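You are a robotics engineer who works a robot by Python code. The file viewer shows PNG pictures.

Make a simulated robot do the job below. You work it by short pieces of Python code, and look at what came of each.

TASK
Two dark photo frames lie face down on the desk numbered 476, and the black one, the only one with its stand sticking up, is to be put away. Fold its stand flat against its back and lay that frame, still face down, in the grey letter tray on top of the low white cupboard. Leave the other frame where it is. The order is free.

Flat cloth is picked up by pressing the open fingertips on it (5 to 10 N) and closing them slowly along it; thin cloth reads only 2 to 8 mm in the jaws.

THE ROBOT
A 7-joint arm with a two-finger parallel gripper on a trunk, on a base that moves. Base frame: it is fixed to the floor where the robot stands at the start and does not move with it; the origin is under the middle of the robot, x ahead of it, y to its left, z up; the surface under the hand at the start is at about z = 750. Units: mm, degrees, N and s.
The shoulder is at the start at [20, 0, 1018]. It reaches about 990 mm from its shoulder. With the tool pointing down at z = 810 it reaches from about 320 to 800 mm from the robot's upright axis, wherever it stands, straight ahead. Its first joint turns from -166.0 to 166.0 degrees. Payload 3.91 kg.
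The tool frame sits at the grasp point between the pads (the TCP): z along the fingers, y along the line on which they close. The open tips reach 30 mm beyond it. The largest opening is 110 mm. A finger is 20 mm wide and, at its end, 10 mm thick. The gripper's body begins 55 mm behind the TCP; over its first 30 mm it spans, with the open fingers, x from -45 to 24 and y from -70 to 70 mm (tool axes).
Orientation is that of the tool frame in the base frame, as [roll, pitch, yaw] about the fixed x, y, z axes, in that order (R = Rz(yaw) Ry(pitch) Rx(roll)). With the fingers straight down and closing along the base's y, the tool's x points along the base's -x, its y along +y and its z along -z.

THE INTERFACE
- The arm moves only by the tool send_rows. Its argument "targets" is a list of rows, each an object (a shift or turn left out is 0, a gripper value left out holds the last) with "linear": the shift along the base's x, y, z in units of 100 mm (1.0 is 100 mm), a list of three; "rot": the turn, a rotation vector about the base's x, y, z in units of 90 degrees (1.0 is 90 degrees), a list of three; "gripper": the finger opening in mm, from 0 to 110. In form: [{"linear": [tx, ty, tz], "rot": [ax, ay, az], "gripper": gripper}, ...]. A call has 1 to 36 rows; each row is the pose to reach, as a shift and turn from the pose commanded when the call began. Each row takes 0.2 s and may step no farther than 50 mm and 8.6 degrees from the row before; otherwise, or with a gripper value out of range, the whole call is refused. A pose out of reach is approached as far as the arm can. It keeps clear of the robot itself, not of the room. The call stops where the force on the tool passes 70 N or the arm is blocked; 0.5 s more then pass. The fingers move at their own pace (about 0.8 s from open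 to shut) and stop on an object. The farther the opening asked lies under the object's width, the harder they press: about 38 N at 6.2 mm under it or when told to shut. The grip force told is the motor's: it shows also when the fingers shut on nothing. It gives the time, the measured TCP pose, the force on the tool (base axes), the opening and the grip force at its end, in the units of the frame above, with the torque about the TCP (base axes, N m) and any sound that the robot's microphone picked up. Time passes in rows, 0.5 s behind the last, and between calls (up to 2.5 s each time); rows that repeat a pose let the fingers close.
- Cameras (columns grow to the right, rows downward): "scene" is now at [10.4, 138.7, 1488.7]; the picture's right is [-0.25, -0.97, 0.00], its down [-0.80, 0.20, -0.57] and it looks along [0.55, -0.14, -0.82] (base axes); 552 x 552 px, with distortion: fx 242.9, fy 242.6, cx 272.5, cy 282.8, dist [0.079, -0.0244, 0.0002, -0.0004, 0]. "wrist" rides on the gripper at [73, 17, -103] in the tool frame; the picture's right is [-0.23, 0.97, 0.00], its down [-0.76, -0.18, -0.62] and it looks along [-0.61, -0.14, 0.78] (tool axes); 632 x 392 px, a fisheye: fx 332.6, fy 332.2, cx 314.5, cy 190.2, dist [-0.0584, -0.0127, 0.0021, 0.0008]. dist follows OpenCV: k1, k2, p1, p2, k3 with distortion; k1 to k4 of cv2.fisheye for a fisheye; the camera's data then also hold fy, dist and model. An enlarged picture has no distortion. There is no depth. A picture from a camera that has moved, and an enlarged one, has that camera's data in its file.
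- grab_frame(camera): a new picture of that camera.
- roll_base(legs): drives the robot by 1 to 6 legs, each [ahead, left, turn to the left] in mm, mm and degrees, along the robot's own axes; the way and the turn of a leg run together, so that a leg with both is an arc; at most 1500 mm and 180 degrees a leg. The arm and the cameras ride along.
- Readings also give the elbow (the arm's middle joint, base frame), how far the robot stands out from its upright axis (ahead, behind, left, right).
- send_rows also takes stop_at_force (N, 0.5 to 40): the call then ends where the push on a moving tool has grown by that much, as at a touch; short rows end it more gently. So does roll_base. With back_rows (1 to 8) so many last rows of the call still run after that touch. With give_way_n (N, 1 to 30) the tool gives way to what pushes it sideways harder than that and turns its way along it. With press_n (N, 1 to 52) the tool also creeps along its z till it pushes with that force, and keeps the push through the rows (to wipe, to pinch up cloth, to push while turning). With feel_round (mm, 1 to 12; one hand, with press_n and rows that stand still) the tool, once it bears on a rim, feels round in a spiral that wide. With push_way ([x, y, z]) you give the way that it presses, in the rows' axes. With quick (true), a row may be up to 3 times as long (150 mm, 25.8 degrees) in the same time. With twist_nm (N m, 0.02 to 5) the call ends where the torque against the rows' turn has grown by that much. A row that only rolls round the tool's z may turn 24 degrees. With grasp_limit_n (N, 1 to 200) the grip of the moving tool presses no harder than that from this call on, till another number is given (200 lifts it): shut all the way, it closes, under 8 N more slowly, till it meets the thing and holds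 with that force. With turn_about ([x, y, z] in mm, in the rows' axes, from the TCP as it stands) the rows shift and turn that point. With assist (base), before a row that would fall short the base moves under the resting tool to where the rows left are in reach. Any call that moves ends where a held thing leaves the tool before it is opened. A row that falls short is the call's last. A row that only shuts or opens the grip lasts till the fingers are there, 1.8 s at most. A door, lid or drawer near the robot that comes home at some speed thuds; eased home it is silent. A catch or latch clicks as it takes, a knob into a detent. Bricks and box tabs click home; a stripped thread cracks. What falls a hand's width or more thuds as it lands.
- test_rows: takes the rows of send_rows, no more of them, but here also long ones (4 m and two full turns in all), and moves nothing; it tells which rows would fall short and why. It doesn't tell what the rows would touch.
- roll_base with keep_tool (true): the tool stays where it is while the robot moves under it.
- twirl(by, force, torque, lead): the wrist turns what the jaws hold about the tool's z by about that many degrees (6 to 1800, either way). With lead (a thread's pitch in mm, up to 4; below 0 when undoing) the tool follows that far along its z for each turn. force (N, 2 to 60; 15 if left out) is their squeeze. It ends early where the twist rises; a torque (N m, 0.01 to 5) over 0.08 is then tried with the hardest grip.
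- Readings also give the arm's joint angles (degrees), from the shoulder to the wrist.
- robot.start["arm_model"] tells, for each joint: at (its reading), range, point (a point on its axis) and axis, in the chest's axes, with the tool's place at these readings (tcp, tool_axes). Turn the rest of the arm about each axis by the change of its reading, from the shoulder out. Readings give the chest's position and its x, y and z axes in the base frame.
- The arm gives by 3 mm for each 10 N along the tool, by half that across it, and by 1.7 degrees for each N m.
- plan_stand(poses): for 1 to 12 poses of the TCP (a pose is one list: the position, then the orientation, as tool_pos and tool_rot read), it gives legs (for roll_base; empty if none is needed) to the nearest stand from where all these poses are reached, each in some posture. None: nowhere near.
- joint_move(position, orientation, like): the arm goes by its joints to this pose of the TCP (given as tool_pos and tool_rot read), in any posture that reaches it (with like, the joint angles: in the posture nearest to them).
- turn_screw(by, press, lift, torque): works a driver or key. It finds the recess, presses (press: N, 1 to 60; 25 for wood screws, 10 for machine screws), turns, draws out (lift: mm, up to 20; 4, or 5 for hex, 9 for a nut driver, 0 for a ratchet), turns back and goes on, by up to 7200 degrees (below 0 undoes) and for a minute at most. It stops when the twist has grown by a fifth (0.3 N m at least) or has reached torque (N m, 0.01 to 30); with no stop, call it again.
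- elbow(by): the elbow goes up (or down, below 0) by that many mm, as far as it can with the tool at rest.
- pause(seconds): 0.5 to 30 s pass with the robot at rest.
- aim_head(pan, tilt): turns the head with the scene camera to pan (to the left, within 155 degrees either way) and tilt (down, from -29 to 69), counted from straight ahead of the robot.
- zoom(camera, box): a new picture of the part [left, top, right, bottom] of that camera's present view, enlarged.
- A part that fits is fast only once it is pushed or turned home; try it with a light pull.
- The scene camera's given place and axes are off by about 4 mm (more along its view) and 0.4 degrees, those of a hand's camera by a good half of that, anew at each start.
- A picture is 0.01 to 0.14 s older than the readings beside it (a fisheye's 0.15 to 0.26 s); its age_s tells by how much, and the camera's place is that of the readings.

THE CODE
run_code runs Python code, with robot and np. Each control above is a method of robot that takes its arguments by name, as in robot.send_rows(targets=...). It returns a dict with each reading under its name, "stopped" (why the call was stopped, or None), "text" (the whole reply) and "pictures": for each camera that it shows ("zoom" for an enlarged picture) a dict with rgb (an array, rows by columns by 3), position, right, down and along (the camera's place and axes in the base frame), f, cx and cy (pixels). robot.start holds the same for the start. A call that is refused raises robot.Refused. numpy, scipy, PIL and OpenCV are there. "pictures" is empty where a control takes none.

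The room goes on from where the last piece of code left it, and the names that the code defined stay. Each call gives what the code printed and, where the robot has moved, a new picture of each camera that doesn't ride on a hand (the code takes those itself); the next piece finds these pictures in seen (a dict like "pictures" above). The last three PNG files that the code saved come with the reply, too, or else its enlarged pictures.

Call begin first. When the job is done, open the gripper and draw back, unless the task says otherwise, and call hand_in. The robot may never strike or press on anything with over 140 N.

Request:
begin()

```text
The code runs in /workdir/runs/start0.
time: 0.0
tool_pos: [485.6, 163.6, 1003.0]
tool_rot: [179.9, 0.0, -180.0]
wrist_force: [-0.2, -0.3, 0.2]
torque: [0.02, -0.05, 0.0]
gripper_width: 110.1
finger_force: 0.1
joint angles: [-18.2, 13.9, 1.2, 106.8, -0.4, 59.3, 19.6]
elbow: [144.6, 39.7, 1377.4]
robot x, y, heading: [0.6, 2.0, 0.1]
stands out: [542.0, 321.0, 371.0, 373.0]
chest position: [-0.0, -0.0, 1017.6]
chest axes: [[1.0, 0.0, 0.0], [0.0, 1.0, 0.0], [0.0, 0.0, 1.0]]
head pan, tilt: [-14.2, 55.2]
at 0 s; pictures: scene
```

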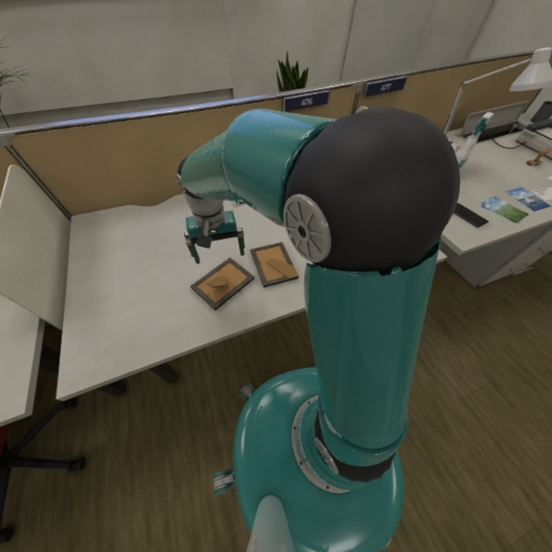

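```python
from PIL import Image
import cv2, json
def save(p,name):
    Image.fromarray(np.asarray(p['rgb']).astype(np.uint8)).save(name)
print({k:v for k,v in robot.start.items() if k not in('pictures',)})
z=robot.zoom(camera='scene',box=[180,220,320,330]); save(z['pictures']['zoom'],'z.png')
print({k:v for k,v in z['pictures']['zoom'].items() if k!='rgb'})
w=robot.grab_frame(camera='wrist'); save(w['pictures']['wrist'],'w.png')
print({k:v for k,v in w['pictures']['wrist'].items() if k!='rgb'})
```

```text
{'stopped': None, 'text': 'time: 0.0\ntool_pos: [485.6, 163.6, 1003.0]\ntool_rot: [179.9, 0.0, -180.0]\nwrist_force: [-0.2, -0.3, 0.2]\ntorque: [0.02, -0.05, 0.0]\ngripper_width: 110.1\nfinger_force: 0.1\njoint angles: [-18.2, 13.9, 1.2, 106.8, -0.4, 59.3, 19.6]\nelbow: [144.6, 39.7, 1377.4]\nrobot x, y, heading: [0.6, 2.0, 0.1]\nstands out: [542.0, 321.0, 371.0, 373.0]\nchest position: [-0.0, -0.0, 1017.6]\nchest axes: [[1.0, 0.0, 0.0], [0.0, 1.0, 0.0], [0.0, 0.0, 1.0]]\nhead pan, tilt: [-14.2, 55.2]', 'time': 0.0, 'tool_pos': [485.6, 163.6, 1003.0], 'tool_rot': [179.9, 0.0, -180.0], 'wrist_force': [-0.2, -0.3, 0.2], 'torque': [0.02, -0.05, 0.0], 'gripper_width': 110.1, 'finger_force': 0.1, 'joint angles': [-18.2, 13.9, 1.2, 106.8, -0.4, 59.3, 19.6], 'elbow': [144.6, 39.7, 1377.4], 'robot x, y, heading': [0.6, 2.0, 0.1], 'stands out': [542.0, 321.0, 371.0, 373.0], 'chest position': [-0.0, -0.0, 1017.6], 'chest axes': [[1.0, 0.0, 0.0], [0.0, 1.0, 0.0], [0.0, 0.0, 1.0]], 'head pan, tilt': [-14.2, 55.2], 'arm_model': {'at': [-18.22, 13.89, 1.24, 106.82, -0.36, 59.29, 19.6], 'range': [[-164.0, 164.0], [-84.0, 118.0], [-147.0, 147.0], [2.0, 147.0], [-164.0, 164.0], [-115.0, 115.0], [-172.0, 172.0]], 'point': [[20.0, 0.0, -173.1], [20.0, 0.0, 0.0], [46.0, 8.5, 110.6], [142.8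, 41.3, 359.3], [265.6, 84.8, 327.9], [486.0, 163.3, 189.0], [486.0, 163.3, 119.0]], 'axis': [[0.0, 0.0, -1.0], [-0.3126, 0.9499, 0.0], [0.228, 0.075, 0.9708], [-0.3325, 0.9431, 0.0052], [0.81, 0.2884, -0.5105], [-0.3355, 0.942, -0.0002], [0.0003, -0.0001, -1.0]], 'slides': [False, False, False, False, False, False, False], 'tcp': [486.1, 163.2, -16.0], 'tool_axes': [[-1.0, -0.0001, -0.0003], [-0.0001, 1.0, -0.0001], [0.0003, -0.0001, -1.0]]}}
{'position': array([  10.4,  138.7, 1488.7]), 'right': array([-0.2461, -0.9692,  0.    ]), 'down': array([-0.7962,  0.2021, -0.5703]), 'along': array([ 0.5528, -0.1403, -0.8214]), 'f': 965.8, 'cx': 363.7, 'cy': 306.6, 'age_s': 0.023}
{'position': array([ 413.2,  180.4, 1103.8]), 'right': array([2.257e-01, 9.742e-01, 1.000e-04]), 'down': array([ 0.7624, -0.1768,  0.6224]), 'along': array([ 0.6063, -0.1404, -0.7827]), 'f': 332.6, 'cx': 314.5, 'cy': 190.2, 'fy': 332.2, 'dist': array([-0.0584, -0.0127,  0.0021,  0.0008]), 'model': 'fisheye', 'age_s': 0.209}
at 0 s; pictures: z.png, w.png
```

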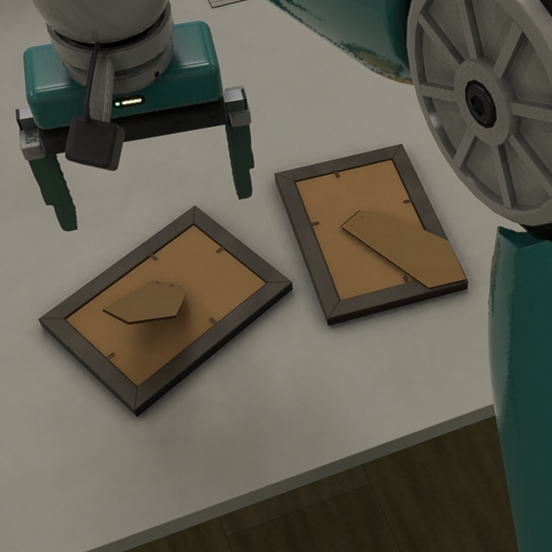

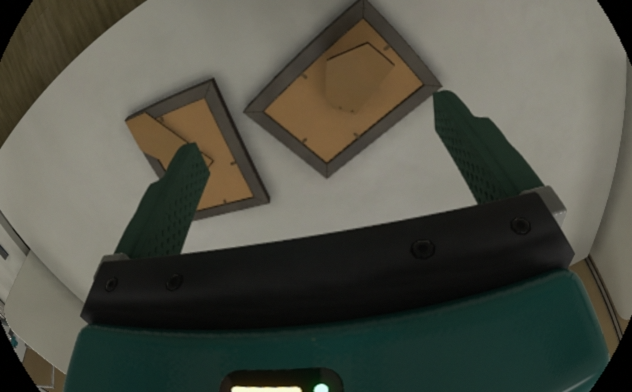

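```python
ims=[]
views={}
for pan,tilt in [(60,35),(130,35),(-70,35),(-140,35)]:
    r=robot.aim_head(pan=pan,tilt=tilt)
    p=robot.grab_frame(camera='scene')['pictures']['scene']
    views[pan]=p
    ims.append(p['rgb'])
    print(pan,{k:v for k,v in p.items() if k!='rgb'})
Image.fromarray(np.vstack([np.hstack(ims[:2]),np.hstack(ims[2:])]).astype(np.uint8)).save('look.png')
```

```text
60 {'position': array([ -15.4,  233.7, 1517.6]), 'right': array([ 0.8658, -0.5004,  0.    ]), 'down': array([-0.2866, -0.4959, -0.8198]), 'along': array([ 0.4102,  0.7098, -0.5727]), 'f': 242.9, 'cx': 272.5, 'cy': 282.8, 'fy': 242.6, 'dist': array([ 0.079 , -0.0244,  0.0002, -0.0004,  0.    ]), 'model': 'radial', 'age_s': 0.021}
130 {'position': array([-117.2,  224.9, 1517.6]), 'right': array([0.767 , 0.6416, 0.    ]), 'down': array([ 0.3674, -0.4392, -0.8198]), 'along': array([-0.526 ,  0.6288, -0.5726]), 'f': 242.9, 'cx': 272.5, 'cy': 282.8, 'fy': 242.6, 'dist': array([ 0.079 , -0.0244,  0.0002, -0.0004,  0.    ]), 'model': 'radial', 'age_s': 0.035}
-70 {'position': array([ -29.4,   72.9, 1517.6]), 'right': array([-0.9392, -0.3435,  0.    ]), 'down': array([-0.1966,  0.5376, -0.82  ]), 'along': array([ 0.2816, -0.7701, -0.5724]), 'f': 242.9, 'cx': 272.5, 'cy': 282.8, 'fy': 242.6, 'dist': array([ 0.079 , -0.0244,  0.0002, -0.0004,  0.    ]), 'model': 'radial', 'age_s': 0.04}
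-140 {'position': array([-128.2,   99.3, 1517.6]), 'right': array([-0.6431,  0.7658,  0.    ]), 'down': array([ 0.4383,  0.3681, -0.82  ]), 'along': array([-0.628 , -0.5273, -0.5723]), 'f': 242.9, 'cx': 272.5, 'cy': 282.8, 'fy': 242.6, 'dist': array([ 0.079 , -0.0244,  0.0002, -0.0004,  0.    ]), 'model': 'radial', 'age_s': 0.021}
at 9 s; pictures: scene, look.png
```

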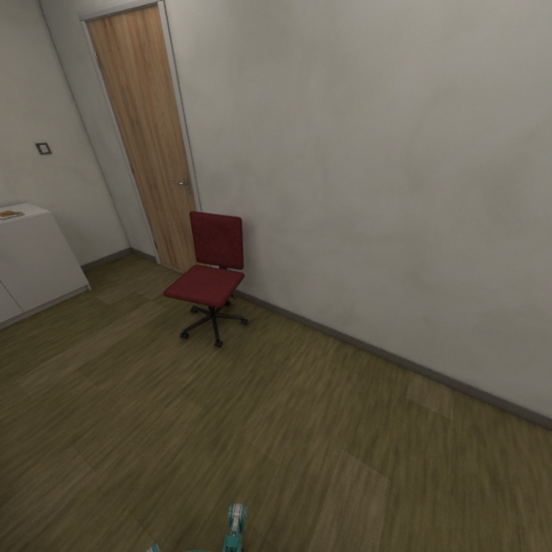

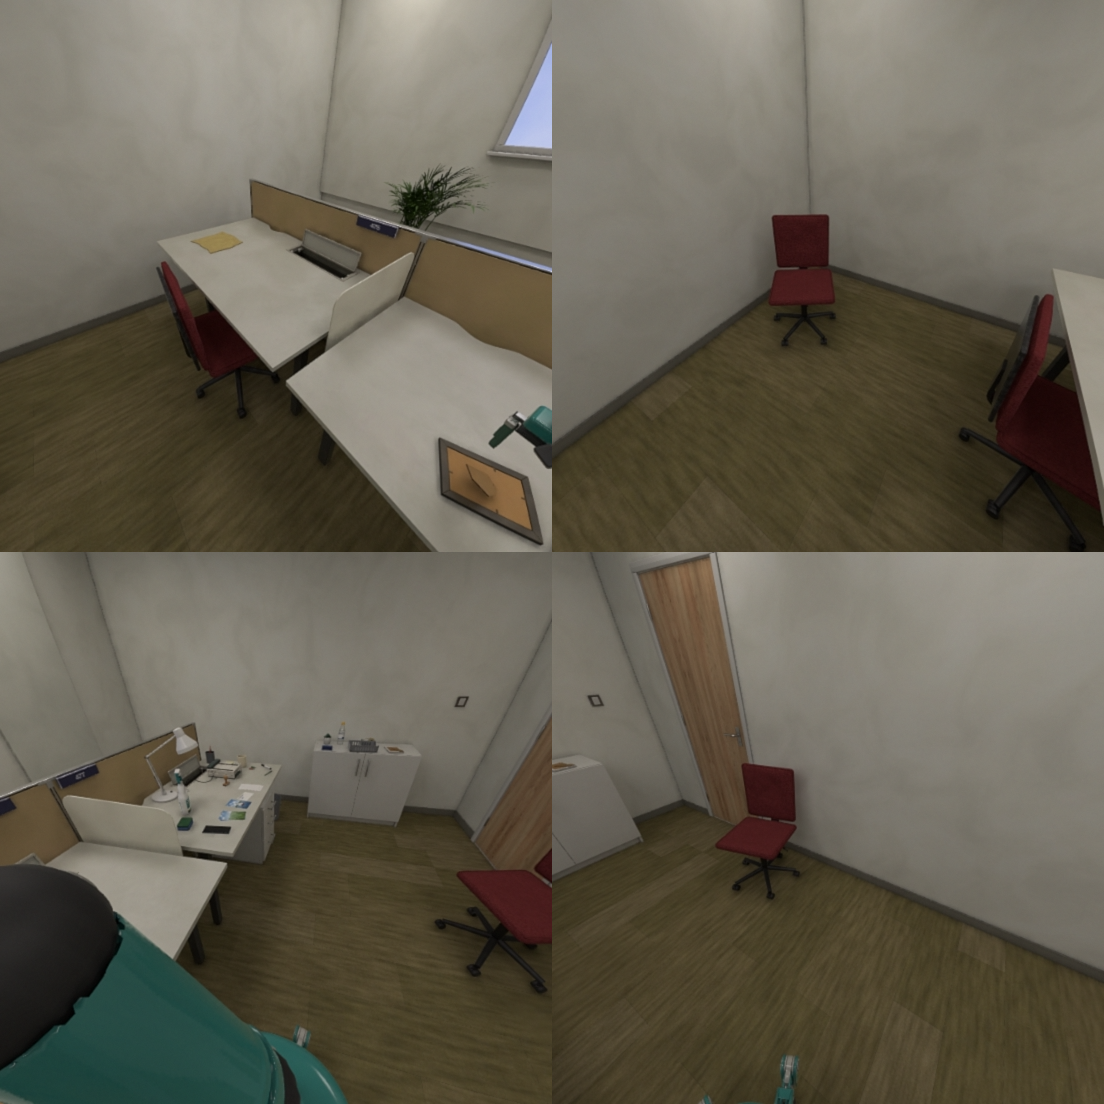

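```python
r=robot.aim_head(pan=-88,tilt=25)
p=robot.grab_frame(camera='scene')['pictures']['scene']; views['cup']=p
save(p,'s.png')
def ray(p,u,v):
    K=np.array([[p['f'],0,p['cx']],[0,p.get('fy',p['f']),p['cy']],[0,0,1.]])
    pt=np.array([[[u,v]]],float)
    if p.get('model')=='fisheye': x,y=cv2.fisheye.undistortPoints(pt,K,np.array(p['dist'],float)).ravel()
    elif 'dist' in p and p['dist'] is not None: x,y=cv2.undistortPointsIter(pt,K,np.array(p['dist'],float),None,None,(3,100,1e-9)).ravel()
    else: x,y=(u-p['cx'])/p['f'],(v-p['cy'])/p['f']
    d=x*np.array(p['right'])+y*np.array(p['down'])+np.array(p['along'])
    return np.array(p['position'],float),d/np.linalg.norm(d)
def onz(p,u,v,z):
    o,d=ray(p,u,v); return o+d*(z-o[2])/d[2]
def proj(p,P):
    P=np.atleast_2d(np.array(P,float))-np.array(p['position'])
    R=np.array([p['right'],p['down'],p['along']])
    c=P@R.T
    K=np.array([[p['f'],0,p['cx']],[0,p.get('fy',p['f']),p['cy']],[0,0,1.]])
    if p.get('model')=='fisheye':
        return cv2.fisheye.projectPoints(c.reshape(-1,1,3),np.zeros(3),np.zeros(3),K,np.array(p['dist'],float))[0].reshape(-1,2)
    D=np.array(p['dist'],float) if 'dist' in p else np.zeros(5)
    return cv2.projectPoints(c.reshape(-1,1,3),np.zeros(3),np.zeros(3),K,D)[0].reshape(-1,2)
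def tri(obs):
    A=np.zeros((3,3));b=np.zeros(3);rs=[]
    for p,u,v in obs:
        o,d=ray(p,u,v);M=np.eye(3)-np.outer(d,d);A+=M;b+=M@o;rs.append((o,M))
    X=np.linalg.solve(A,b)
    return X,[round(float(np.linalg.norm(M@(X-o))),1) for o,M in rs]
z=robot.zoom(camera='scene',box=[220,190,340,310])['pictures']['zoom']; save(z,'z.png'); views['cupz']=z
print(onz(views[-70],307,816-552,0),onz(views[-70],396,826-552,0))
```

```text
[  458.56264914 -2492.50797852     0.        ] [ -534.07582341 -2611.99033168     0.        ]
at 10 s; pictures: scene, s.png, z.png
```

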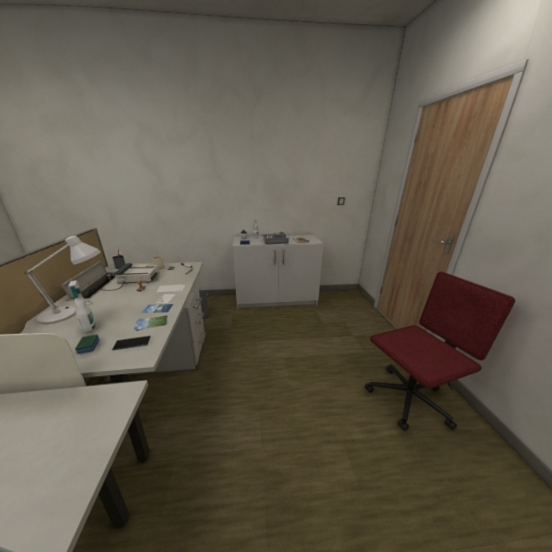

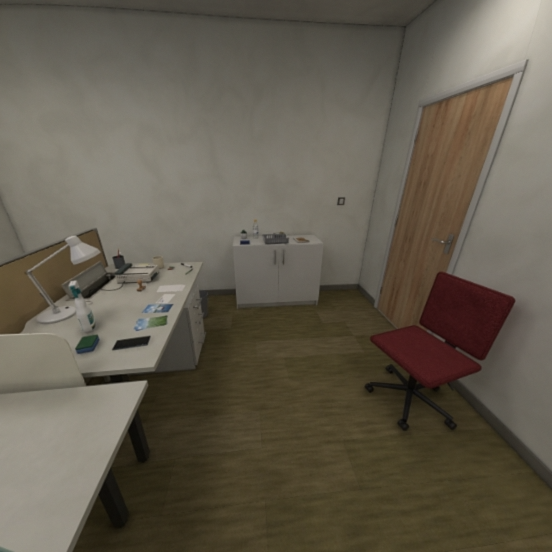

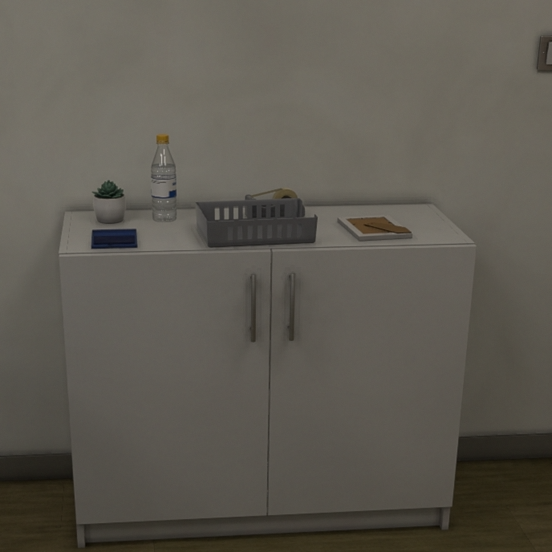

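```python
z=robot.zoom(camera='scene',box=[256,218,296,258])['pictures']['zoom']; save(z,'z.png'); views['trayz']=z
c=views['cupz']
a=onz(c,79,546,0); b=onz(c,448,529,0); print(a,b,np.linalg.norm(a-b))
for H in (800,850,900):
    print(H,onz(c,59,254,H),onz(c,476,244,H),onz(c,65,211,H),onz(c,432,204,H))
r=robot.aim_head(pan=5,tilt=52)
p=robot.grab_frame(camera='scene')['pictures']['scene']; views['s1']=p
uv=proj(p,[490,190,770])[0];print(uv)
z=robot.zoom(camera='scene',box=[int(uv[0]-46),int(uv[1]-46),int(uv[0]+46),int(uv[1]+46)])['pictures']['zoom']; save(z,'z2.png'); views['fz']=z
```

```text
[  457.7185754  -2468.77880949     0.        ] [ -524.62136908 -2590.97107633     0.        ] 989.9104588743104
800 [  450.14845451 -2439.07777139   800.        ] [ -524.57295471 -2556.34125417   800.        ] [  506.87846858 -2837.12212995   800.        ] [ -466.91763048 -2946.2930113    800.        ]
850 [  415.59635156 -2268.51630933   850.        ] [ -492.69093762 -2377.78746094   850.        ] [  468.45981615 -2639.43114509   850.        ] [ -438.96522927 -2741.16126298   850.        ]
900 [  381.0442486  -2097.95484726   900.        ] [ -460.80892053 -2199.23366772   900.        ] [  430.04116371 -2441.74016022   900.        ] [ -411.01282807 -2536.02951466   900.        ]
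[276.37905971 302.51760237]
at 12 s; pictures: scene, z.png, z2.png
```

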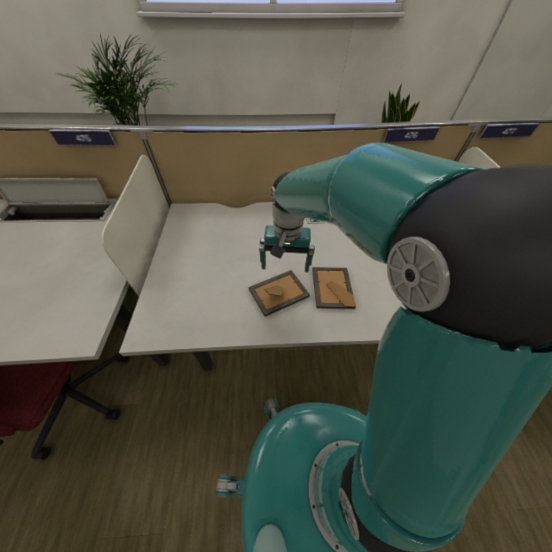

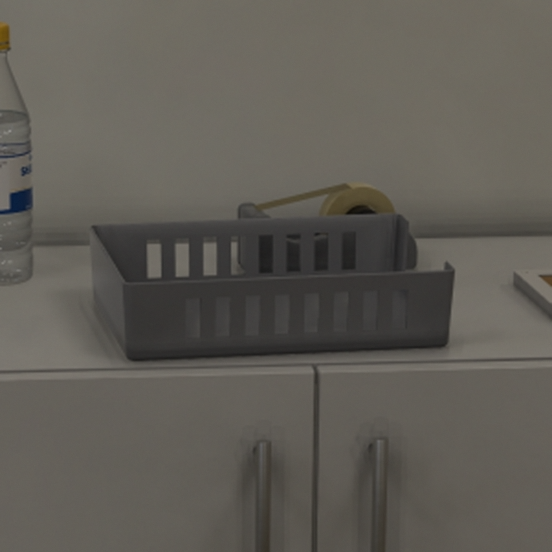

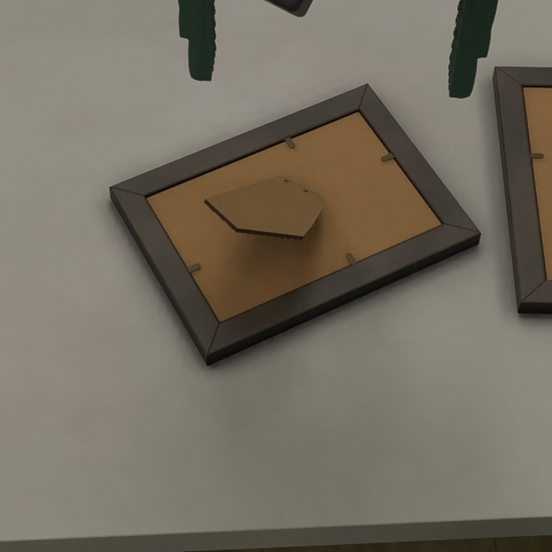

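```python
np.set_printoptions(precision=1,suppress=True)
fz=views['fz']
for H in (750,765):
    C=[onz(fz,u,v,H) for u,v in [(110,187),(367,84),(481,234),(207,356)]]
    print(H,C,[np.linalg.norm(C[i]-C[(i+1)%4]) for i in range(4)])
print('other',[onz(views['s1'],u,v,765) for u,v in [(312,267),(347,267),(355,306),(316,306)]])
print('desk edge',onz(views['s1'],120,353,750),onz(views['s1'],378,341,750), onz(fz,0,541,750),onz(fz,551,516,750))
w=robot.grab_frame(camera='wrist')['pictures']['wrist']; views['w1']=w
z=robot.zoom(camera='wrist',box=[235,0,445,210])['pictures']['zoom']; save(z,'z.png'); views['w1z']=z
print({k:v for k,v in z.items() if k!='rgb'})
```

```text
750 [array([564.2, 302.7, 750. ]), array([664.8, 143.3, 750. ]), array([547.7,  68.1, 750. ]), array([446.7, 228.2, 750. ])] [np.float64(188.51464519090771), np.float64(139.14215591649375), np.float64(189.35029713818673), np.float64(139.08757085932612)]
765 [array([553.1, 299.9, 765. ]), array([651.7, 143.7, 765. ]), array([537.,  70., 765.]), array([438. , 226.9, 765. ])] [np.float64(184.70780663697175), np.float64(136.33233855145954), np.float64(185.52658354492772), np.float64(136.27885577735273)]
other [array([674.5,  61.3, 765. ]), array([685.9, -76.5, 765. ]), array([503. , -85.5, 765. ]), array([490.8,  49.9, 765. ])]
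desk edge [278.6 657.9 750. ] [ 384.8 -146.3  750. ] [324.  326.7 750. ] [363.6  32.  750. ]
{'position': array([ 413.2,  180.4, 1103.8]), 'right': array([0.2, 1. , 0. ]), 'down': array([ 0.8, -0.2,  0.6]), 'along': array([ 0.6, -0.1, -0.8]), 'f': 806.5, 'cx': 231.7, 'cy': 580.7, 'age_s': 0.206}
at 12 s; pictures: z.png
```

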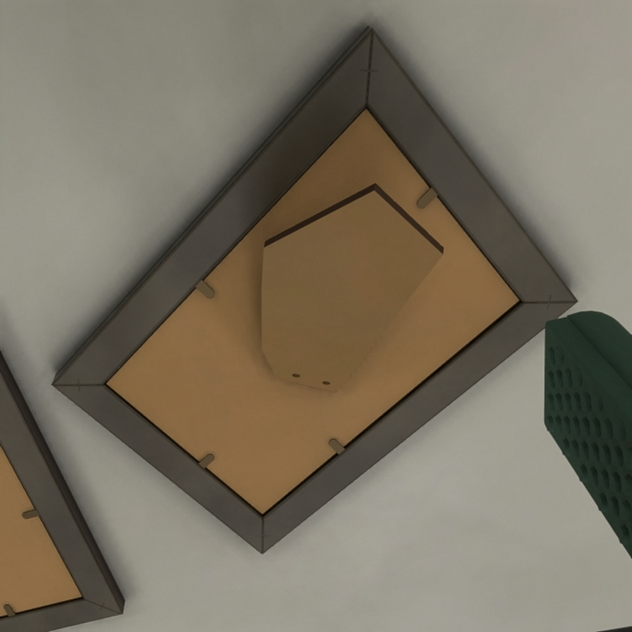

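```python
wz=views['w1z']
pts={'A':((110,187),(577,300)),'B':((367,84),(263,553)),'C':((481,234),(52,383)),'D':((207,356),(372,28)),
'tip':((237,229),(376,190)),'cL':((205,199),(443,253)),'cR':((304,236),(264,247)),'r1':((287,181),(326,383)),'r2':((304,191),(296,375)),
'iA':((146,197),(521,302)),'iB':((360,111),(262,515)),'iC':((442,223),(106,384)),'iD':((219,323),(367,106))}
T={}
for k,(a,b) in pts.items():
    X,e=tri([(fz,*a),(wz,*b)]);T[k]=X;print(k,X,e)
uv=proj(views['s1'],[530,200,790])[0]
z=robot.zoom(camera='scene',box=[int(uv[0]-20),int(uv[1]-20),int(uv[0]+20),int(uv[1]+20)])['pictures']['zoom']; save(z,'z2.png'); views['fz2']=z
```

```text
A [574.5 305.2 735.8] [0.2, 0.2]
B [674.3 140.2 743. ] [3.9, 3.9]
C [550.1  65.2 750.9] [3.7, 3.7]
D [450.  226.9 743.8] [1.8, 1.8]
tip [484.2 212.2 826.9] [1.3, 1.3]
cL [513.4 233.8 813. ] [1.0, 1.0]
cR [499.5 174.3 803.6] [2.1, 2.1]
r1 [586.7 189.1 739.5] [2.2, 2.2]
r2 [577.4 176.7 743. ] [3.1, 3.1]
iA [571.4 281.4 731.8] [0.3, 0.3]
iB [655.4 143.8 735.3] [3.4, 3.4]
iC [557.2  89.1 749.3] [3.6, 3.6]
iD [475.2 222.4 740.6] [1.9, 1.9]
at 12 s; pictures: z2.png
```

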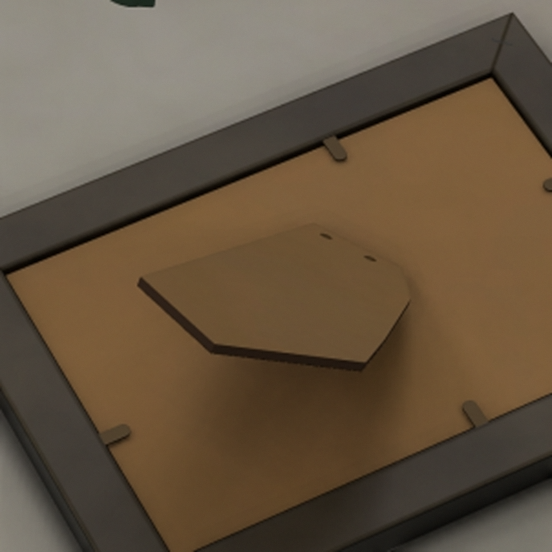

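```python
from scipy.spatial.transform import Rotation as Rot
np.set_printoptions(precision=2,suppress=True)
last=r
def Rof(rpy): return Rot.from_euler('xyz',rpy,degrees=True)
def state():
    global last
    last=robot.pause(seconds=0.5); return last
def show(r):
    print({k:r.get(k) for k in ('stopped','time','tool_pos','tool_rot','wrist_force','torque','gripper_width','finger_force','joint angles')})
    for l in r['text'].split('\n'):
        if any(s in l.lower() for s in ('sound','heard','short','thud','click','left the')): print('  !!',l)
def rows_to(pos,R=None,grip=None,step=35,astep=6,frm=None,hold=0):
    s=frm or last
    p0=np.array(s['tool_pos']);R0=Rof(s['tool_rot'])
    d=np.array(pos,float)-p0 if pos is not None else np.zeros(3)
    rv=(R*R0.inv()).as_rotvec(degrees=True) if R is not None else np.zeros(3)
    n=max(1,int(np.ceil(max(np.linalg.norm(d)/step,np.linalg.norm(rv)/astep))))
    rows=[]
    for i in list(range(1,n+1))+[n]*hold:
        row={'linear':list(map(float,d*i/n/100)),'rot':list(map(float,rv*i/n/90))}
        if grip is not None: row['gripper']=float(grip)
        rows.append(row)
    return rows
def move(pos,R=None,grip=None,step=35,astep=6,hold=0,quiet=False,**kw):
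    global last
    rows=rows_to(pos,R,grip,step,astep,hold=hold)
    assert len(rows)<=36,len(rows)
    last=robot.send_rows(targets=rows,**kw)
    if not quiet: show(last)
    return last
def Rdown(yaw): # yaw 0 = start orientation
    return Rot.from_euler('z',yaw,degrees=True)*Rof([180,0,180])
def wrist():
    return robot.grab_frame(camera='wrist')['pictures']['wrist']
def zoomat(cam,p,P,half):
    uv=proj(p,P)[0]; H,W=p['rgb'].shape[:2]
    u=int(np.clip(uv[0],half,W-half));v=int(np.clip(uv[1],half,H-half))
    return robot.zoom(camera=cam,box=[u-half,v-half,u+half,v+half])['pictures']['zoom']
state()
move([470,300,960],Rdown(-70),hold=2)
state()
w=wrist();views['w2']=w;save(w,'w.png')
z=zoomat('wrist',w,[540,190,780],120);views['w2z']=z;save(z,'z.png')
```

```text
{'stopped': None, 'time': 16.3, 'tool_pos': [469.2, 299.6, 958.3], 'tool_rot': [-179.8, 0.1, 110.0], 'wrist_force': [0.2, 0.6, -0.2], 'torque': [-0.01, 0.0, 0.01], 'gripper_width': 110.1, 'finger_force': 0.0, 'joint angles': [-37.7, 23.2, -5.0, 100.4, 2.4, 56.7, 101.8]}
at 17 s; pictures: scene, w.png, z.png
```

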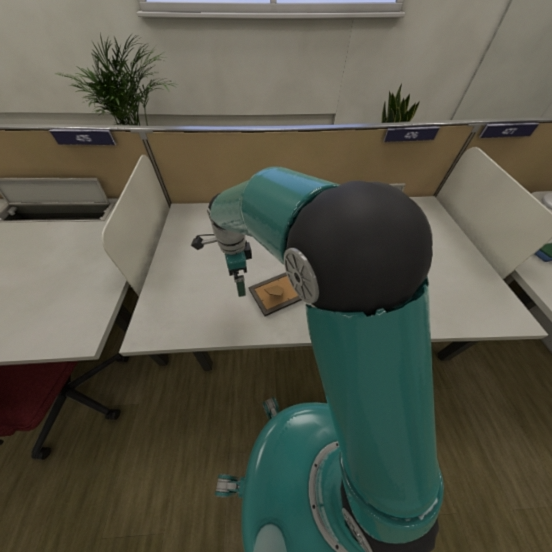

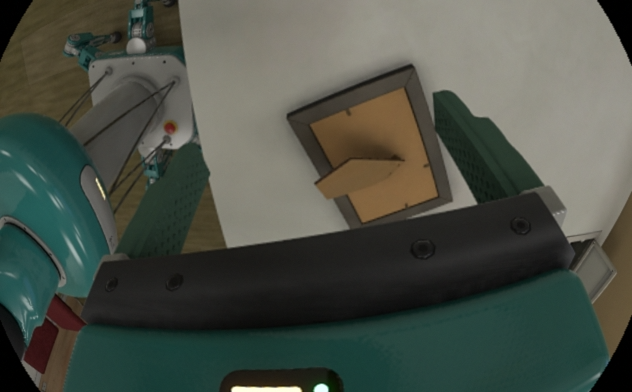

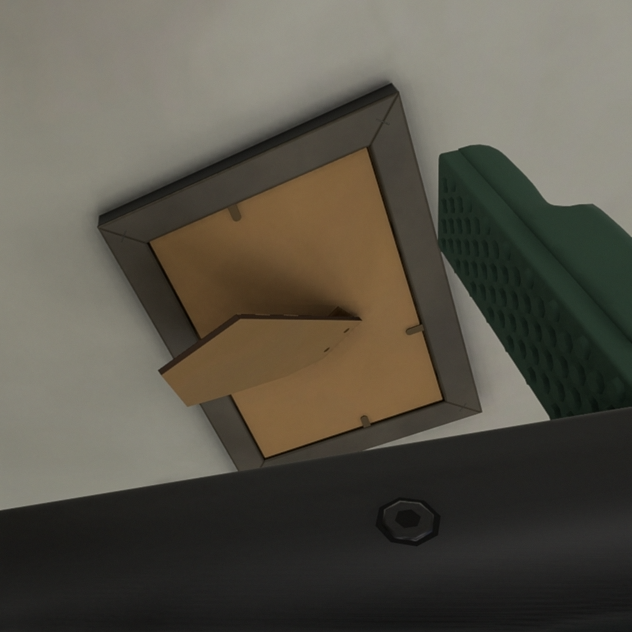

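```python
w2z=views['w2z']
obs2={'A':(399,93),'B':(481,411),'D':(98,227),'iA':(368,148),'iB':(444,401),'iC':(264,458),'iD':(149,242),'tip':(161,374),'cL':(238,319),'cR':(188,406),'r1':(346,331),'r2':(327,350)}
for k,uv in obs2.items():
    X,e=tri([(wz,*pts[k][1]),(w2z,*uv)]);T[k]=X;print(k,X,e, tri([(wz,*pts[k][1]),(w2z,*uv),(fz,*pts[k][0])]))
move([485,100,960],Rdown(30),hold=2)
state()
w=wrist();views['w3']=w;save(w,'w.png')
z=zoomat('wrist',w,[540,190,780],120);views['w3z']=z;save(z,'z.png')
```

```text
A [566.55 297.84 756.73] [1.2, 1.2] (array([566.32, 299.53, 752.77]), [0.7, 3.8, 4.5])
B [667.97 138.69 757.  ] [0.6, 0.6] (array([664.71, 140.89, 757.44]), [2.6, 3.1, 5.4])
D [449.44 223.33 756.63] [0.9, 0.9] (array([448.24, 224.67, 753.19]), [1.0, 3.6, 4.5])
iA [561.34 274.26 756.95] [0.7, 0.7] (array([560.91, 275.75, 752.84]), [1.4, 3.6, 4.8])
iB [644.73 143.02 756.62] [1.1, 1.1] (array([642.31, 144.64, 755.85]), [2.0, 3.7, 5.5])
iC [556.74  87.78 756.76] [0.4, 0.4] (array([554.79,  89.75, 756.24]), [2.4, 2.8, 5.1])
iD [473.37 218.61 756.44] [1.1, 1.1] (array([472.19, 219.93, 752.58]), [1.0, 4.0, 4.9])
tip [480.61 208.98 843.44] [0.8, 0.8] (array([479.41, 209.93, 840.51]), [1.2, 3.4, 4.6])
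cL [507.52 229.43 831.35] [0.7, 0.7] (array([506.48, 230.66, 828.89]), [1.3, 3.2, 4.5])
cR [496.93 172.44 817.  ] [1.0, 1.0] (array([495.73, 173.49, 814.84]), [1.2, 3.4, 4.5])
r1 [575.66 186.42 764.64] [0.7, 0.7] (array([574.31, 187.72, 762.62]), [1.8, 3.3, 5.1])
r2 [569.23 173.91 764.42] [1.0, 1.0] (array([567.38, 175.85, 763.17]), [2.2, 3.7, 5.8])
{'stopped': None, 'time': 20.6, 'tool_pos': [485.8, 99.7, 959.5], 'tool_rot': [179.8, 0.0, -149.7], 'wrist_force': [0.5, 1.3, -0.4], 'torque': [-0.04, 0.03, 0.0], 'gripper_width': 110.1, 'finger_force': 0.1, 'joint angles': [-7.4, 14.6, 5.1, 112.6, -1.3, 52.9, -17.1]}
at 21 s; pictures: scene, w.png, z.png
```

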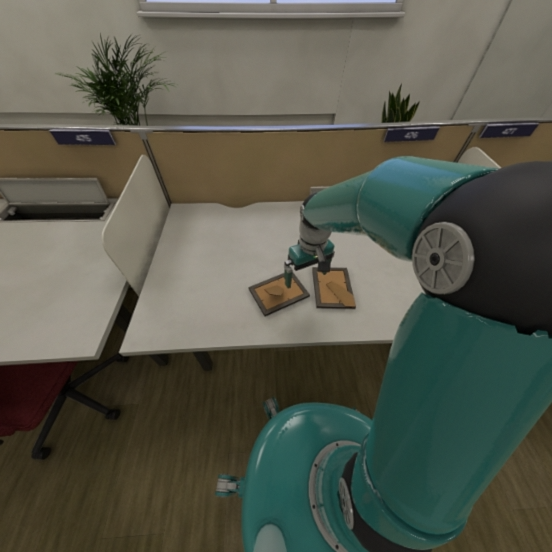

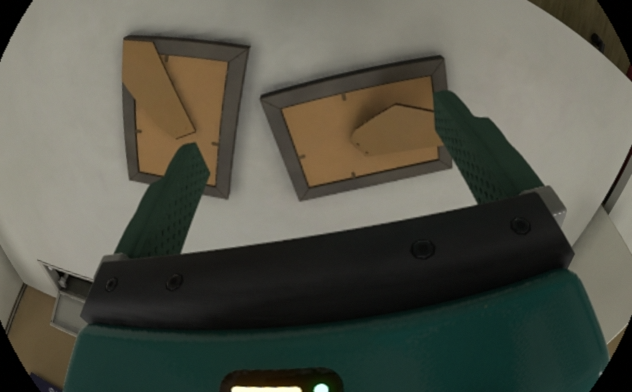

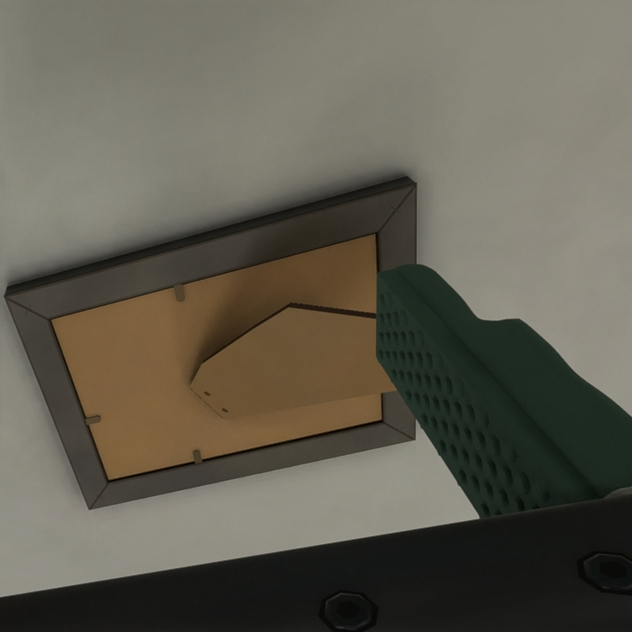

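```python
w3z=views['w3z']
obs3={'A':(415,438),'B':(89,509),'C':(5,296),'D':(417,184),'iB':(108,479),'iC':(51,320),'iD':(377,233),'cR':(290,306),'r1':(224,410),'r2':(207,393)}
for k,uv in obs3.items():
    o=[(wz,*pts[k][1]),(w3z,*uv)]
    if k in obs2:o.append((w2z,*obs2[k]))
    X,e=tri(o);T[k]=X;print(k,X,e)
Pn=np.array([T[k] for k in('tip','cL','cR','r1','r2')]);n=np.linalg.svd(Pn-Pn.mean(0))[2][2];n*=np.sign(n[2])
ang=np.degrees(np.arccos(n[2]));hd=np.degrees(np.arctan2(n[1],n[0]));print(n,ang,hd,(Pn-Pn.mean(0))@n)
k3=np.array([0,0,1.]);e=-np.array([n[0],n[1],0]);e/=np.linalg.norm(e);h=np.cross(e,k3);sv=np.cos(np.radians(ang))*e+np.sin(np.radians(ang))*k3
O=(T['r1']+T['r2'])/2
cen=np.mean([T[k] for k in 'ABCD'],0)
print('h',h,'cen',cen,(cen-O)@e,(cen-O)@h)
for k in('tip','cL','cR'):print(k,(T[k]-O)@sv,(T[k]-O)@h)
Rg=Rot.from_matrix(np.column_stack([-h,np.cross(-sv,-h),-sv]))
G=O+sv*110-12*h-1.5*n
pre=G+sv*75
print(G,pre,Rg.as_euler('xyz',degrees=True))
print(robot.test_rows(targets=rows_to(pre,Rg,40))['text'])
```

```text
A [565.29 298.12 758.69] [1.2, 1.2, 1.8]
B [667.2 139.3 758. ] [0.7, 0.4, 0.7]
C [547.9   65.77 762.5 ] [0.0, 0.0]
D [448.98 224.24 759.38] [1.3, 1.2, 1.4]
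iB [643.52 143.79 757.5 ] [0.8, 1.2, 1.6]
iC [555.95  88.89 758.12] [0.7, 0.8, 0.8]
iD [472.7  219.34 758.41] [1.0, 1.2, 1.6]
cR [495.89 173.59 818.75] [1.1, 1.5, 1.7]
r1 [574.84 187.08 765.95] [0.8, 0.7, 1.0]
r2 [568.25 174.72 765.82] [0.9, 1.0, 1.4]
[ 0.57 -0.29  0.77] 39.610843963148994 -27.327594740181993 [ 0.02 -0.04  0.02  0.11 -0.1 ]
h [ 0.46  0.89 -0.  ] cen [557.35 181.86 759.64] 13.052468155339755 -5.66634813163184
tip 121.61593787978818 -16.80088527460681
cL 102.71923200272595 13.718667498984368
cR 82.89659101715048 -41.224445923503616
[489.9  209.58 834.86] [438.57 236.11 882.68] [-129.61   -0.   -117.33]
every row is in reach
at 21 s; pictures: scene
```

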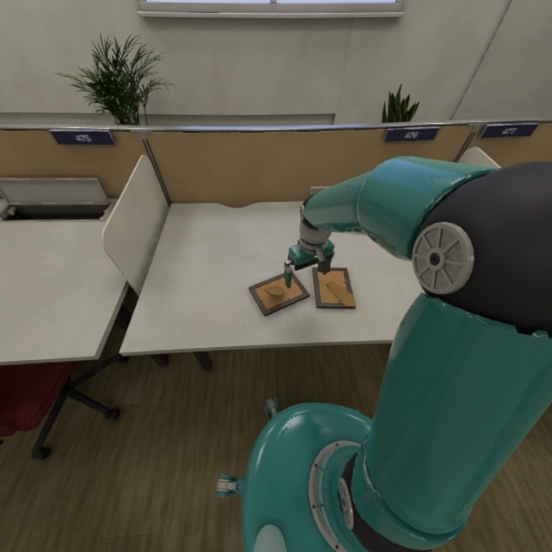

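```python
tz=views['trayz']
Hc=795
a=onz(tz,127,360,Hc);b=onz(tz,448,346,Hc);print(a,b,np.linalg.norm(a-b))
for dh in (55,60,65,70):
    q=[onz(tz,u,v,Hc+dh) for u,v in[(125,284),(454,268),(404,214),(91,226)]];print(dh,q,[round(np.linalg.norm(q[i]-q[(i+1)%4])) for i in range(4)])
move(pre+np.array([0,0,70]),Rg,grip=40,hold=1)
move(pre,Rg,hold=2,step=20)
state();show(last)
w=wrist();views['w4']=w;save(w,'w.png')
z=zoomat('wrist',w,G-sv*20,130);views['w4z']=z;save(z,'z.png')
```

```text
[  111.18 -2524.59   795.  ] [ -144.21 -2573.89   795.  ] 260.1054637935679
55 [array([  113.54, -2548.56,   850.  ]), array([ -148.38, -2607.72,   850.  ]), array([ -110.58, -2789.39,   850.  ]), array([  153.98, -2737.79,   850.  ])] [269, 186, 270, 194]
60 [array([  112.3 , -2529.45,   855.  ]), array([ -147.71, -2588.18,   855.  ]), array([ -110.18, -2768.52,   855.  ]), array([  152.44, -2717.3 ,   855.  ])] [267, 184, 268, 192]
65 [array([  111.05, -2510.35,   860.  ]), array([ -147.04, -2568.64,   860.  ]), array([ -109.79, -2747.66,   860.  ]), array([  150.9 , -2696.81,   860.  ])] [265, 183, 266, 191]
70 [array([  109.81, -2491.24,   865.  ]), array([ -146.37, -2549.11,   865.  ]), array([ -109.4 , -2726.79,   865.  ]), array([  149.36, -2676.33,   865.  ])] [263, 181, 264, 189]
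{'stopped': None, 'time': 23.6, 'tool_pos': [439.6, 237.8, 953.2], 'tool_rot': [-129.4, 0.2, -117.4], 'wrist_force': [0.9, 0.2, 0.1], 'torque': [0.01, 0.02, 0.01], 'gripper_width': 39.7, 'finger_force': 0.0, 'joint angles': [-42.1, 15.4, 6.5, 126.7, -73.7, 53.2, 41.5]}
{'stopped': None, 'time': 25.0, 'tool_pos': [437.9, 234.7, 881.3], 'tool_rot': [-129.8, -0.1, -117.5], 'wrist_force': [0.3, 0.1, -1.0], 'torque': [-0.01, -0.04, -0.02], 'gripper_width': 39.7, 'finger_force': 0.2, 'joint angles': [-43.1, 24.3, 5.3, 127.7, -81.3, 51.0, 53.2]}
{'stopped': None, 'time': 25.5, 'tool_pos': [437.9, 234.7, 881.4], 'tool_rot': [-129.9, -0.1, -117.5], 'wrist_force': [0.6, -0.2, -0.4], 'torque': [-0.01, 0.02, 0.01], 'gripper_width': 39.7, 'finger_force': 0.1, 'joint angles': [-43.0, 24.3, 5.3, 127.7, -81.3, 51.0, 53.2]}
at 26 s; pictures: scene, w.png, z.png
```

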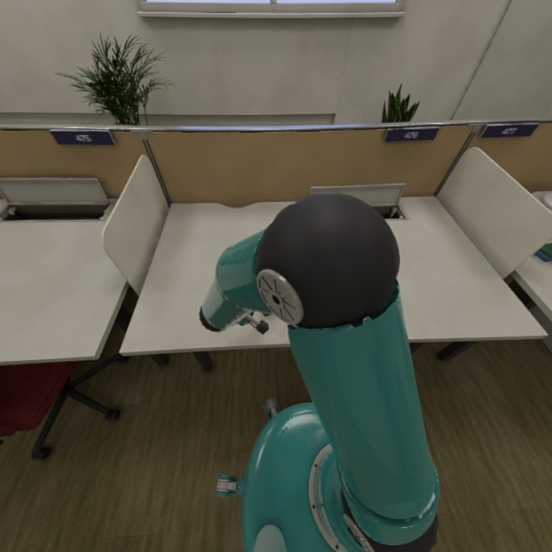

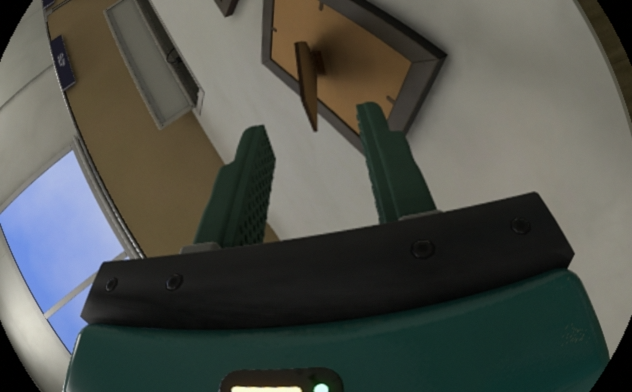

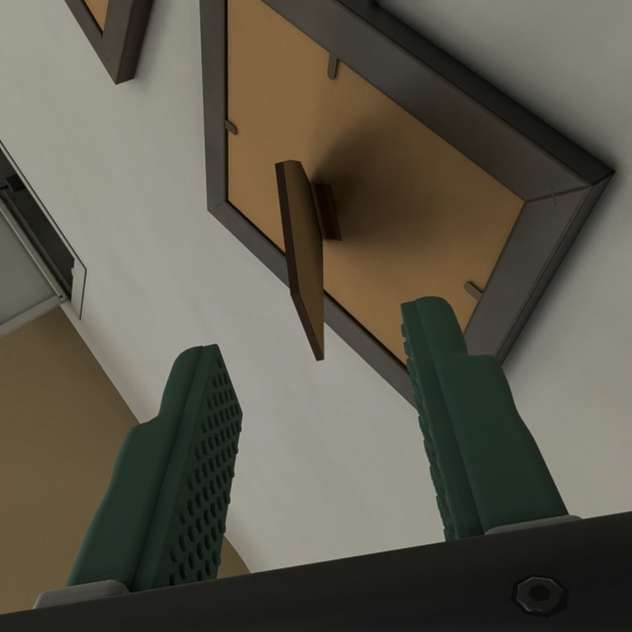

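```python
w4z=views['w4z']
for k in('tip','cL','cR'):print(k,proj(w4z,T[k]))
obs4={'tip':(291,293),'cR':(276,163),'cL':(317,360)}
for k,uv in obs4.items():
    X,er=tri([(wz,*pts[k][1]),(w2z,*obs2[k]),(w4z,*uv),(w4z,*uv)]);print(k,X,er,(X-O)@n,(X-O)@sv,(X-O)@h)
print(proj(w4z,T['tip']-3*n),proj(w4z,T['cR']-3*n))
```

```text
tip [[308.72 295.99]]
cL [[331.63 360.37]]
cR [[290.28 166.25]]
tip [480.62 207.67 846.59] [1.9, 2.8, 2.0, 2.0] 2.838450602041323 123.15072554562776 -17.95454172171148
cR [496.58 172.16 820.96] [1.8, 2.6, 1.6, 1.6] 2.5233886802198287 83.32952822674244 -42.17548930789395
cL [507.36 228.32 834.85] [1.8, 2.6, 1.8, 1.8] 2.894874305105431 104.67168664129282 12.662839918728267
[[319.49 293.57]] [[300.13 163.74]]
at 26 s; pictures: none, as the robot has not moved
```

```python
def tool2base(v,s=None):
    s=s or last
    return np.array(s['tool_pos'])+Rof(s['tool_rot']).apply(v)
for v in([10,-20,30],[-10,-20,30],[10,20,30],[-10,20,30]):print(v,proj(w4z,tool2base(v)))
move(G+sv*25+2*n,Rg,hold=2,step=15,stop_at_force=4)
state();show(last)
w=wrist();views['w5']=w;save(w,'w.png')
z=zoomat('wrist',w,tool2base([0,0,20]),90);views['w5z']=z;save(z,'z.png')
for k in('tip','cL','cR'):print(k,proj(z,T[k]))
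for v in([10,-20,30],[-10,-20,30],[10,20,30],[-10,20,30]):print(v,proj(z,tool2base(v)))
```

```text
[10, -20, 30] [[226.75 341.78]]
[-10, -20, 30] [[251.98 413.34]]
[10, 20, 30] [[400.19 304.33]]
[-10, 20, 30] [[412.65 381.51]]
{'stopped': None, 'time': 28.0, 'tool_pos': [473.6, 217.4, 853.0], 'tool_rot': [-129.3, 0.0, -117.2], 'wrist_force': [-0.1, 0.5, -0.3], 'torque': [-0.02, -0.01, 0.0], 'gripper_width': 39.7, 'finger_force': 0.0, 'joint angles': [-40.7, 29.3, 2.4, 125.6, -88.2, 47.7, 56.8]}
{'stopped': None, 'time': 28.5, 'tool_pos': [473.5, 217.4, 853.0], 'tool_rot': [-129.5, 0.0, -117.3], 'wrist_force': [-0.8, 0.4, -0.3], 'torque': [-0.04, -0.01, -0.03], 'gripper_width': 39.7, 'finger_force': 0.0, 'joint angles': [-40.7, 29.3, 2.4, 125.6, -88.2, 47.7, 56.8]}
tip [[315.83 333.64]]
cL [[358.54 432.83]]
cR [[278.02  50.48]]
[10, -20, 30] [[161.43 268.72]]
[-10, -20, 30] [[202.48 384.64]]
[10, 20, 30] [[443.87 208.4 ]]
[-10, 20, 30] [[464.27 333.35]]
at 29 s; pictures: scene, w.png, z.png
```

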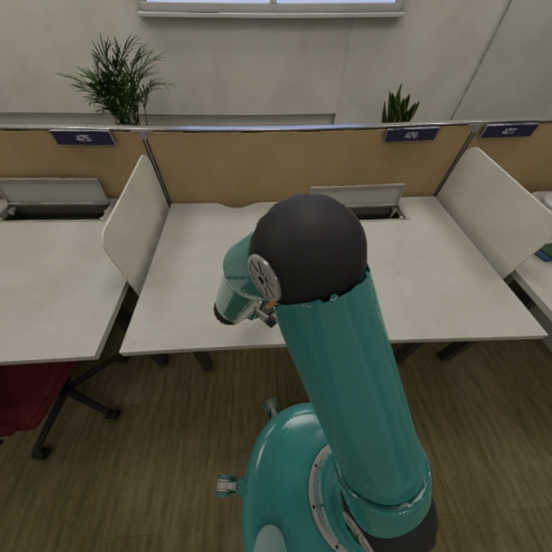

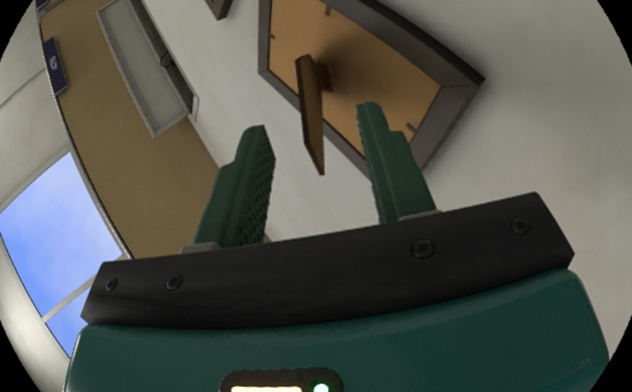

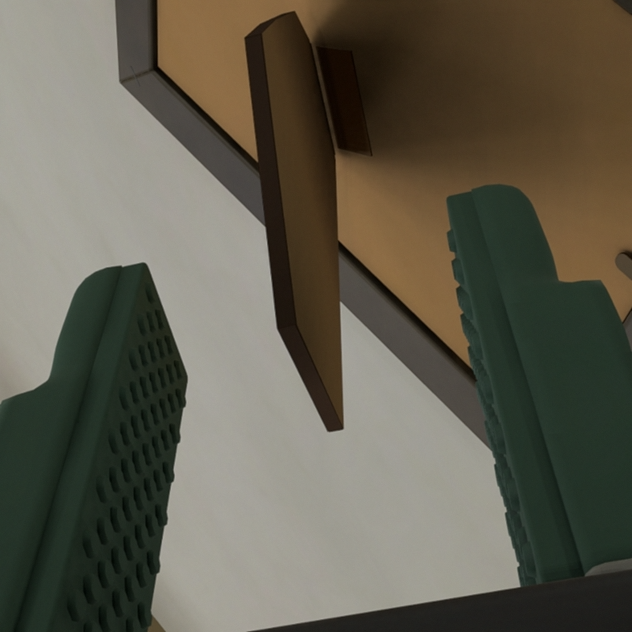

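```python
G=O+sv*108-12*h+2.7*n
move(G,Rg,hold=2,step=10,stop_at_force=4)
move(None,None,grip=14,hold=3)
w=wrist();views['w6']=w;save(w,'w.png')
z=zoomat('wrist',w,tool2base([0,0,15]),70);views['w6z']=z;save(z,'z.png')
print(G,(np.array(last['tool_pos'])-G)@n)
```

```text
{'stopped': None, 'time': 30.2, 'tool_pos': [493.3, 207.2, 837.6], 'tool_rot': [-129.4, 0.0, -117.3], 'wrist_force': [0.2, 0.6, 0.0], 'torque': [0.01, 0.0, 0.03], 'gripper_width': 39.7, 'finger_force': 0.1, 'joint angles': [-39.2, 32.4, 1.0, 123.8, -91.5, 45.9, 58.4]}
{'stopped': None, 'time': 31.4, 'tool_pos': [493.2, 207.7, 837.7], 'tool_rot': [-129.4, 0.0, -117.3], 'wrist_force': [0.1, 0.2, 0.9], 'torque': [0.01, 0.01, -0.04], 'gripper_width': 13.5, 'finger_force': 0.0, 'joint angles': [-39.2, 32.4, 1.0, 123.7, -91.4, 45.9, 58.3]}
[493.65 207.65 836.82] 0.40856085653405405
at 31 s; pictures: scene, w.png, z.png
```

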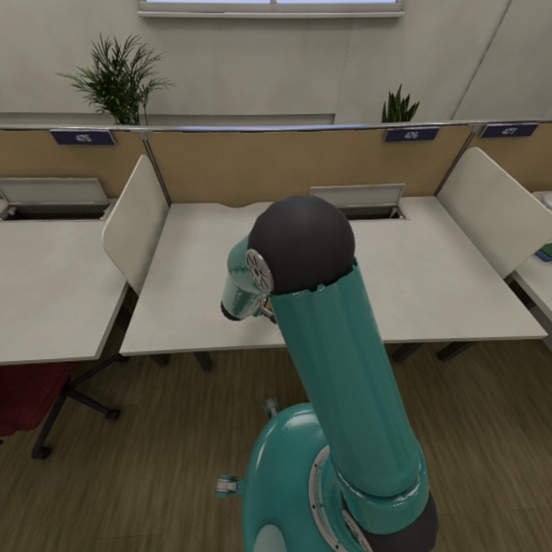

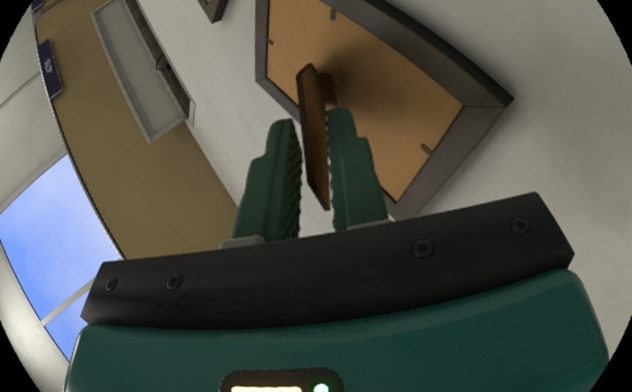

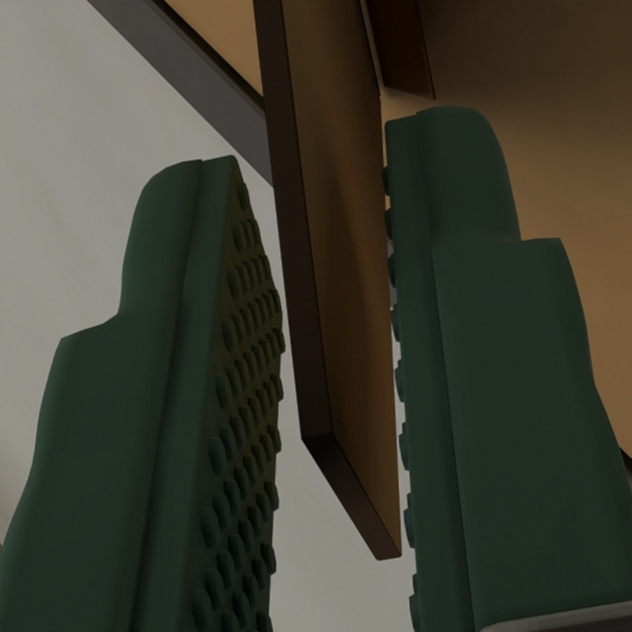

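```python
def base2tool(P,s=None):
    s=s or last
    return Rof(s['tool_rot']).inv().apply(np.array(P)-np.array(s['tool_pos']))
o,d=ray(views['w6z'],316,436);ot=base2tool(o);dt=Rof(last['tool_rot']).inv().apply(d)
print('tip in tool',ot+dt*(-0.5-ot[1])/dt[1], base2tool(T['tip']+np.array([0,0,5])))
f0=robot.pause(seconds=1.5);print(f0['wrist_force'],f0['torque'])
last=robot.send_rows(targets=[{'gripper':7}]*2+[{'gripper':0}]*4);show(last)
w=wrist();views['w7']=w;gs=last
last=robot.send_rows(targets=[{'linear':[0,0,z/100]} for z in (1,2,4,6,9,12,15,18,21,24,24,24,24)]);show(last)
last=robot.pause(seconds=1.5);show(last)
w2=wrist();views['w8']=w2
Image.fromarray(np.vstack([w['rgb'],w2['rgb']]).astype(np.uint8)).save('w.png')
```

```text
tip in tool [-1.09 -0.5  -0.76] [  4.64  -0.82 -15.92]
[0.3, -0.9, 0.7] [-0.01, -0.03, 0.01]
{'stopped': None, 'time': 34.8, 'tool_pos': [493.2, 207.7, 837.5], 'tool_rot': [-129.6, 0.0, -117.3], 'wrist_force': [0.5, -0.8, -0.2], 'torque': [0.03, 0.08, -0.04], 'gripper_width': 1.5, 'finger_force': 37.9, 'joint angles': [-39.1, 32.3, 1.0, 123.7, -91.3, 45.8, 58.2]}
{'stopped': None, 'time': 37.5, 'tool_pos': [493.6, 208.8, 861.8], 'tool_rot': [-129.6, 0.0, -117.3], 'wrist_force': [-0.4, 0.5, -1.1], 'torque': [-0.02, 0.06, 0.02], 'gripper_width': 1.5, 'finger_force': 38.0, 'joint angles': [-38.8, 29.0, 1.5, 124.0, -88.3, 46.0, 53.9]}
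{'stopped': None, 'time': 39.0, 'tool_pos': [493.6, 208.8, 861.9], 'tool_rot': [-129.6, 0.0, -117.3], 'wrist_force': [-0.1, -0.2, -2.0], 'torque': [0.09, 0.06, 0.0], 'gripper_width': 1.5, 'finger_force': 38.0, 'joint angles': [-38.8, 29.0, 1.5, 124.0, -88.3, 46.0, 53.9]}
at 39 s; pictures: scene, w.png
```

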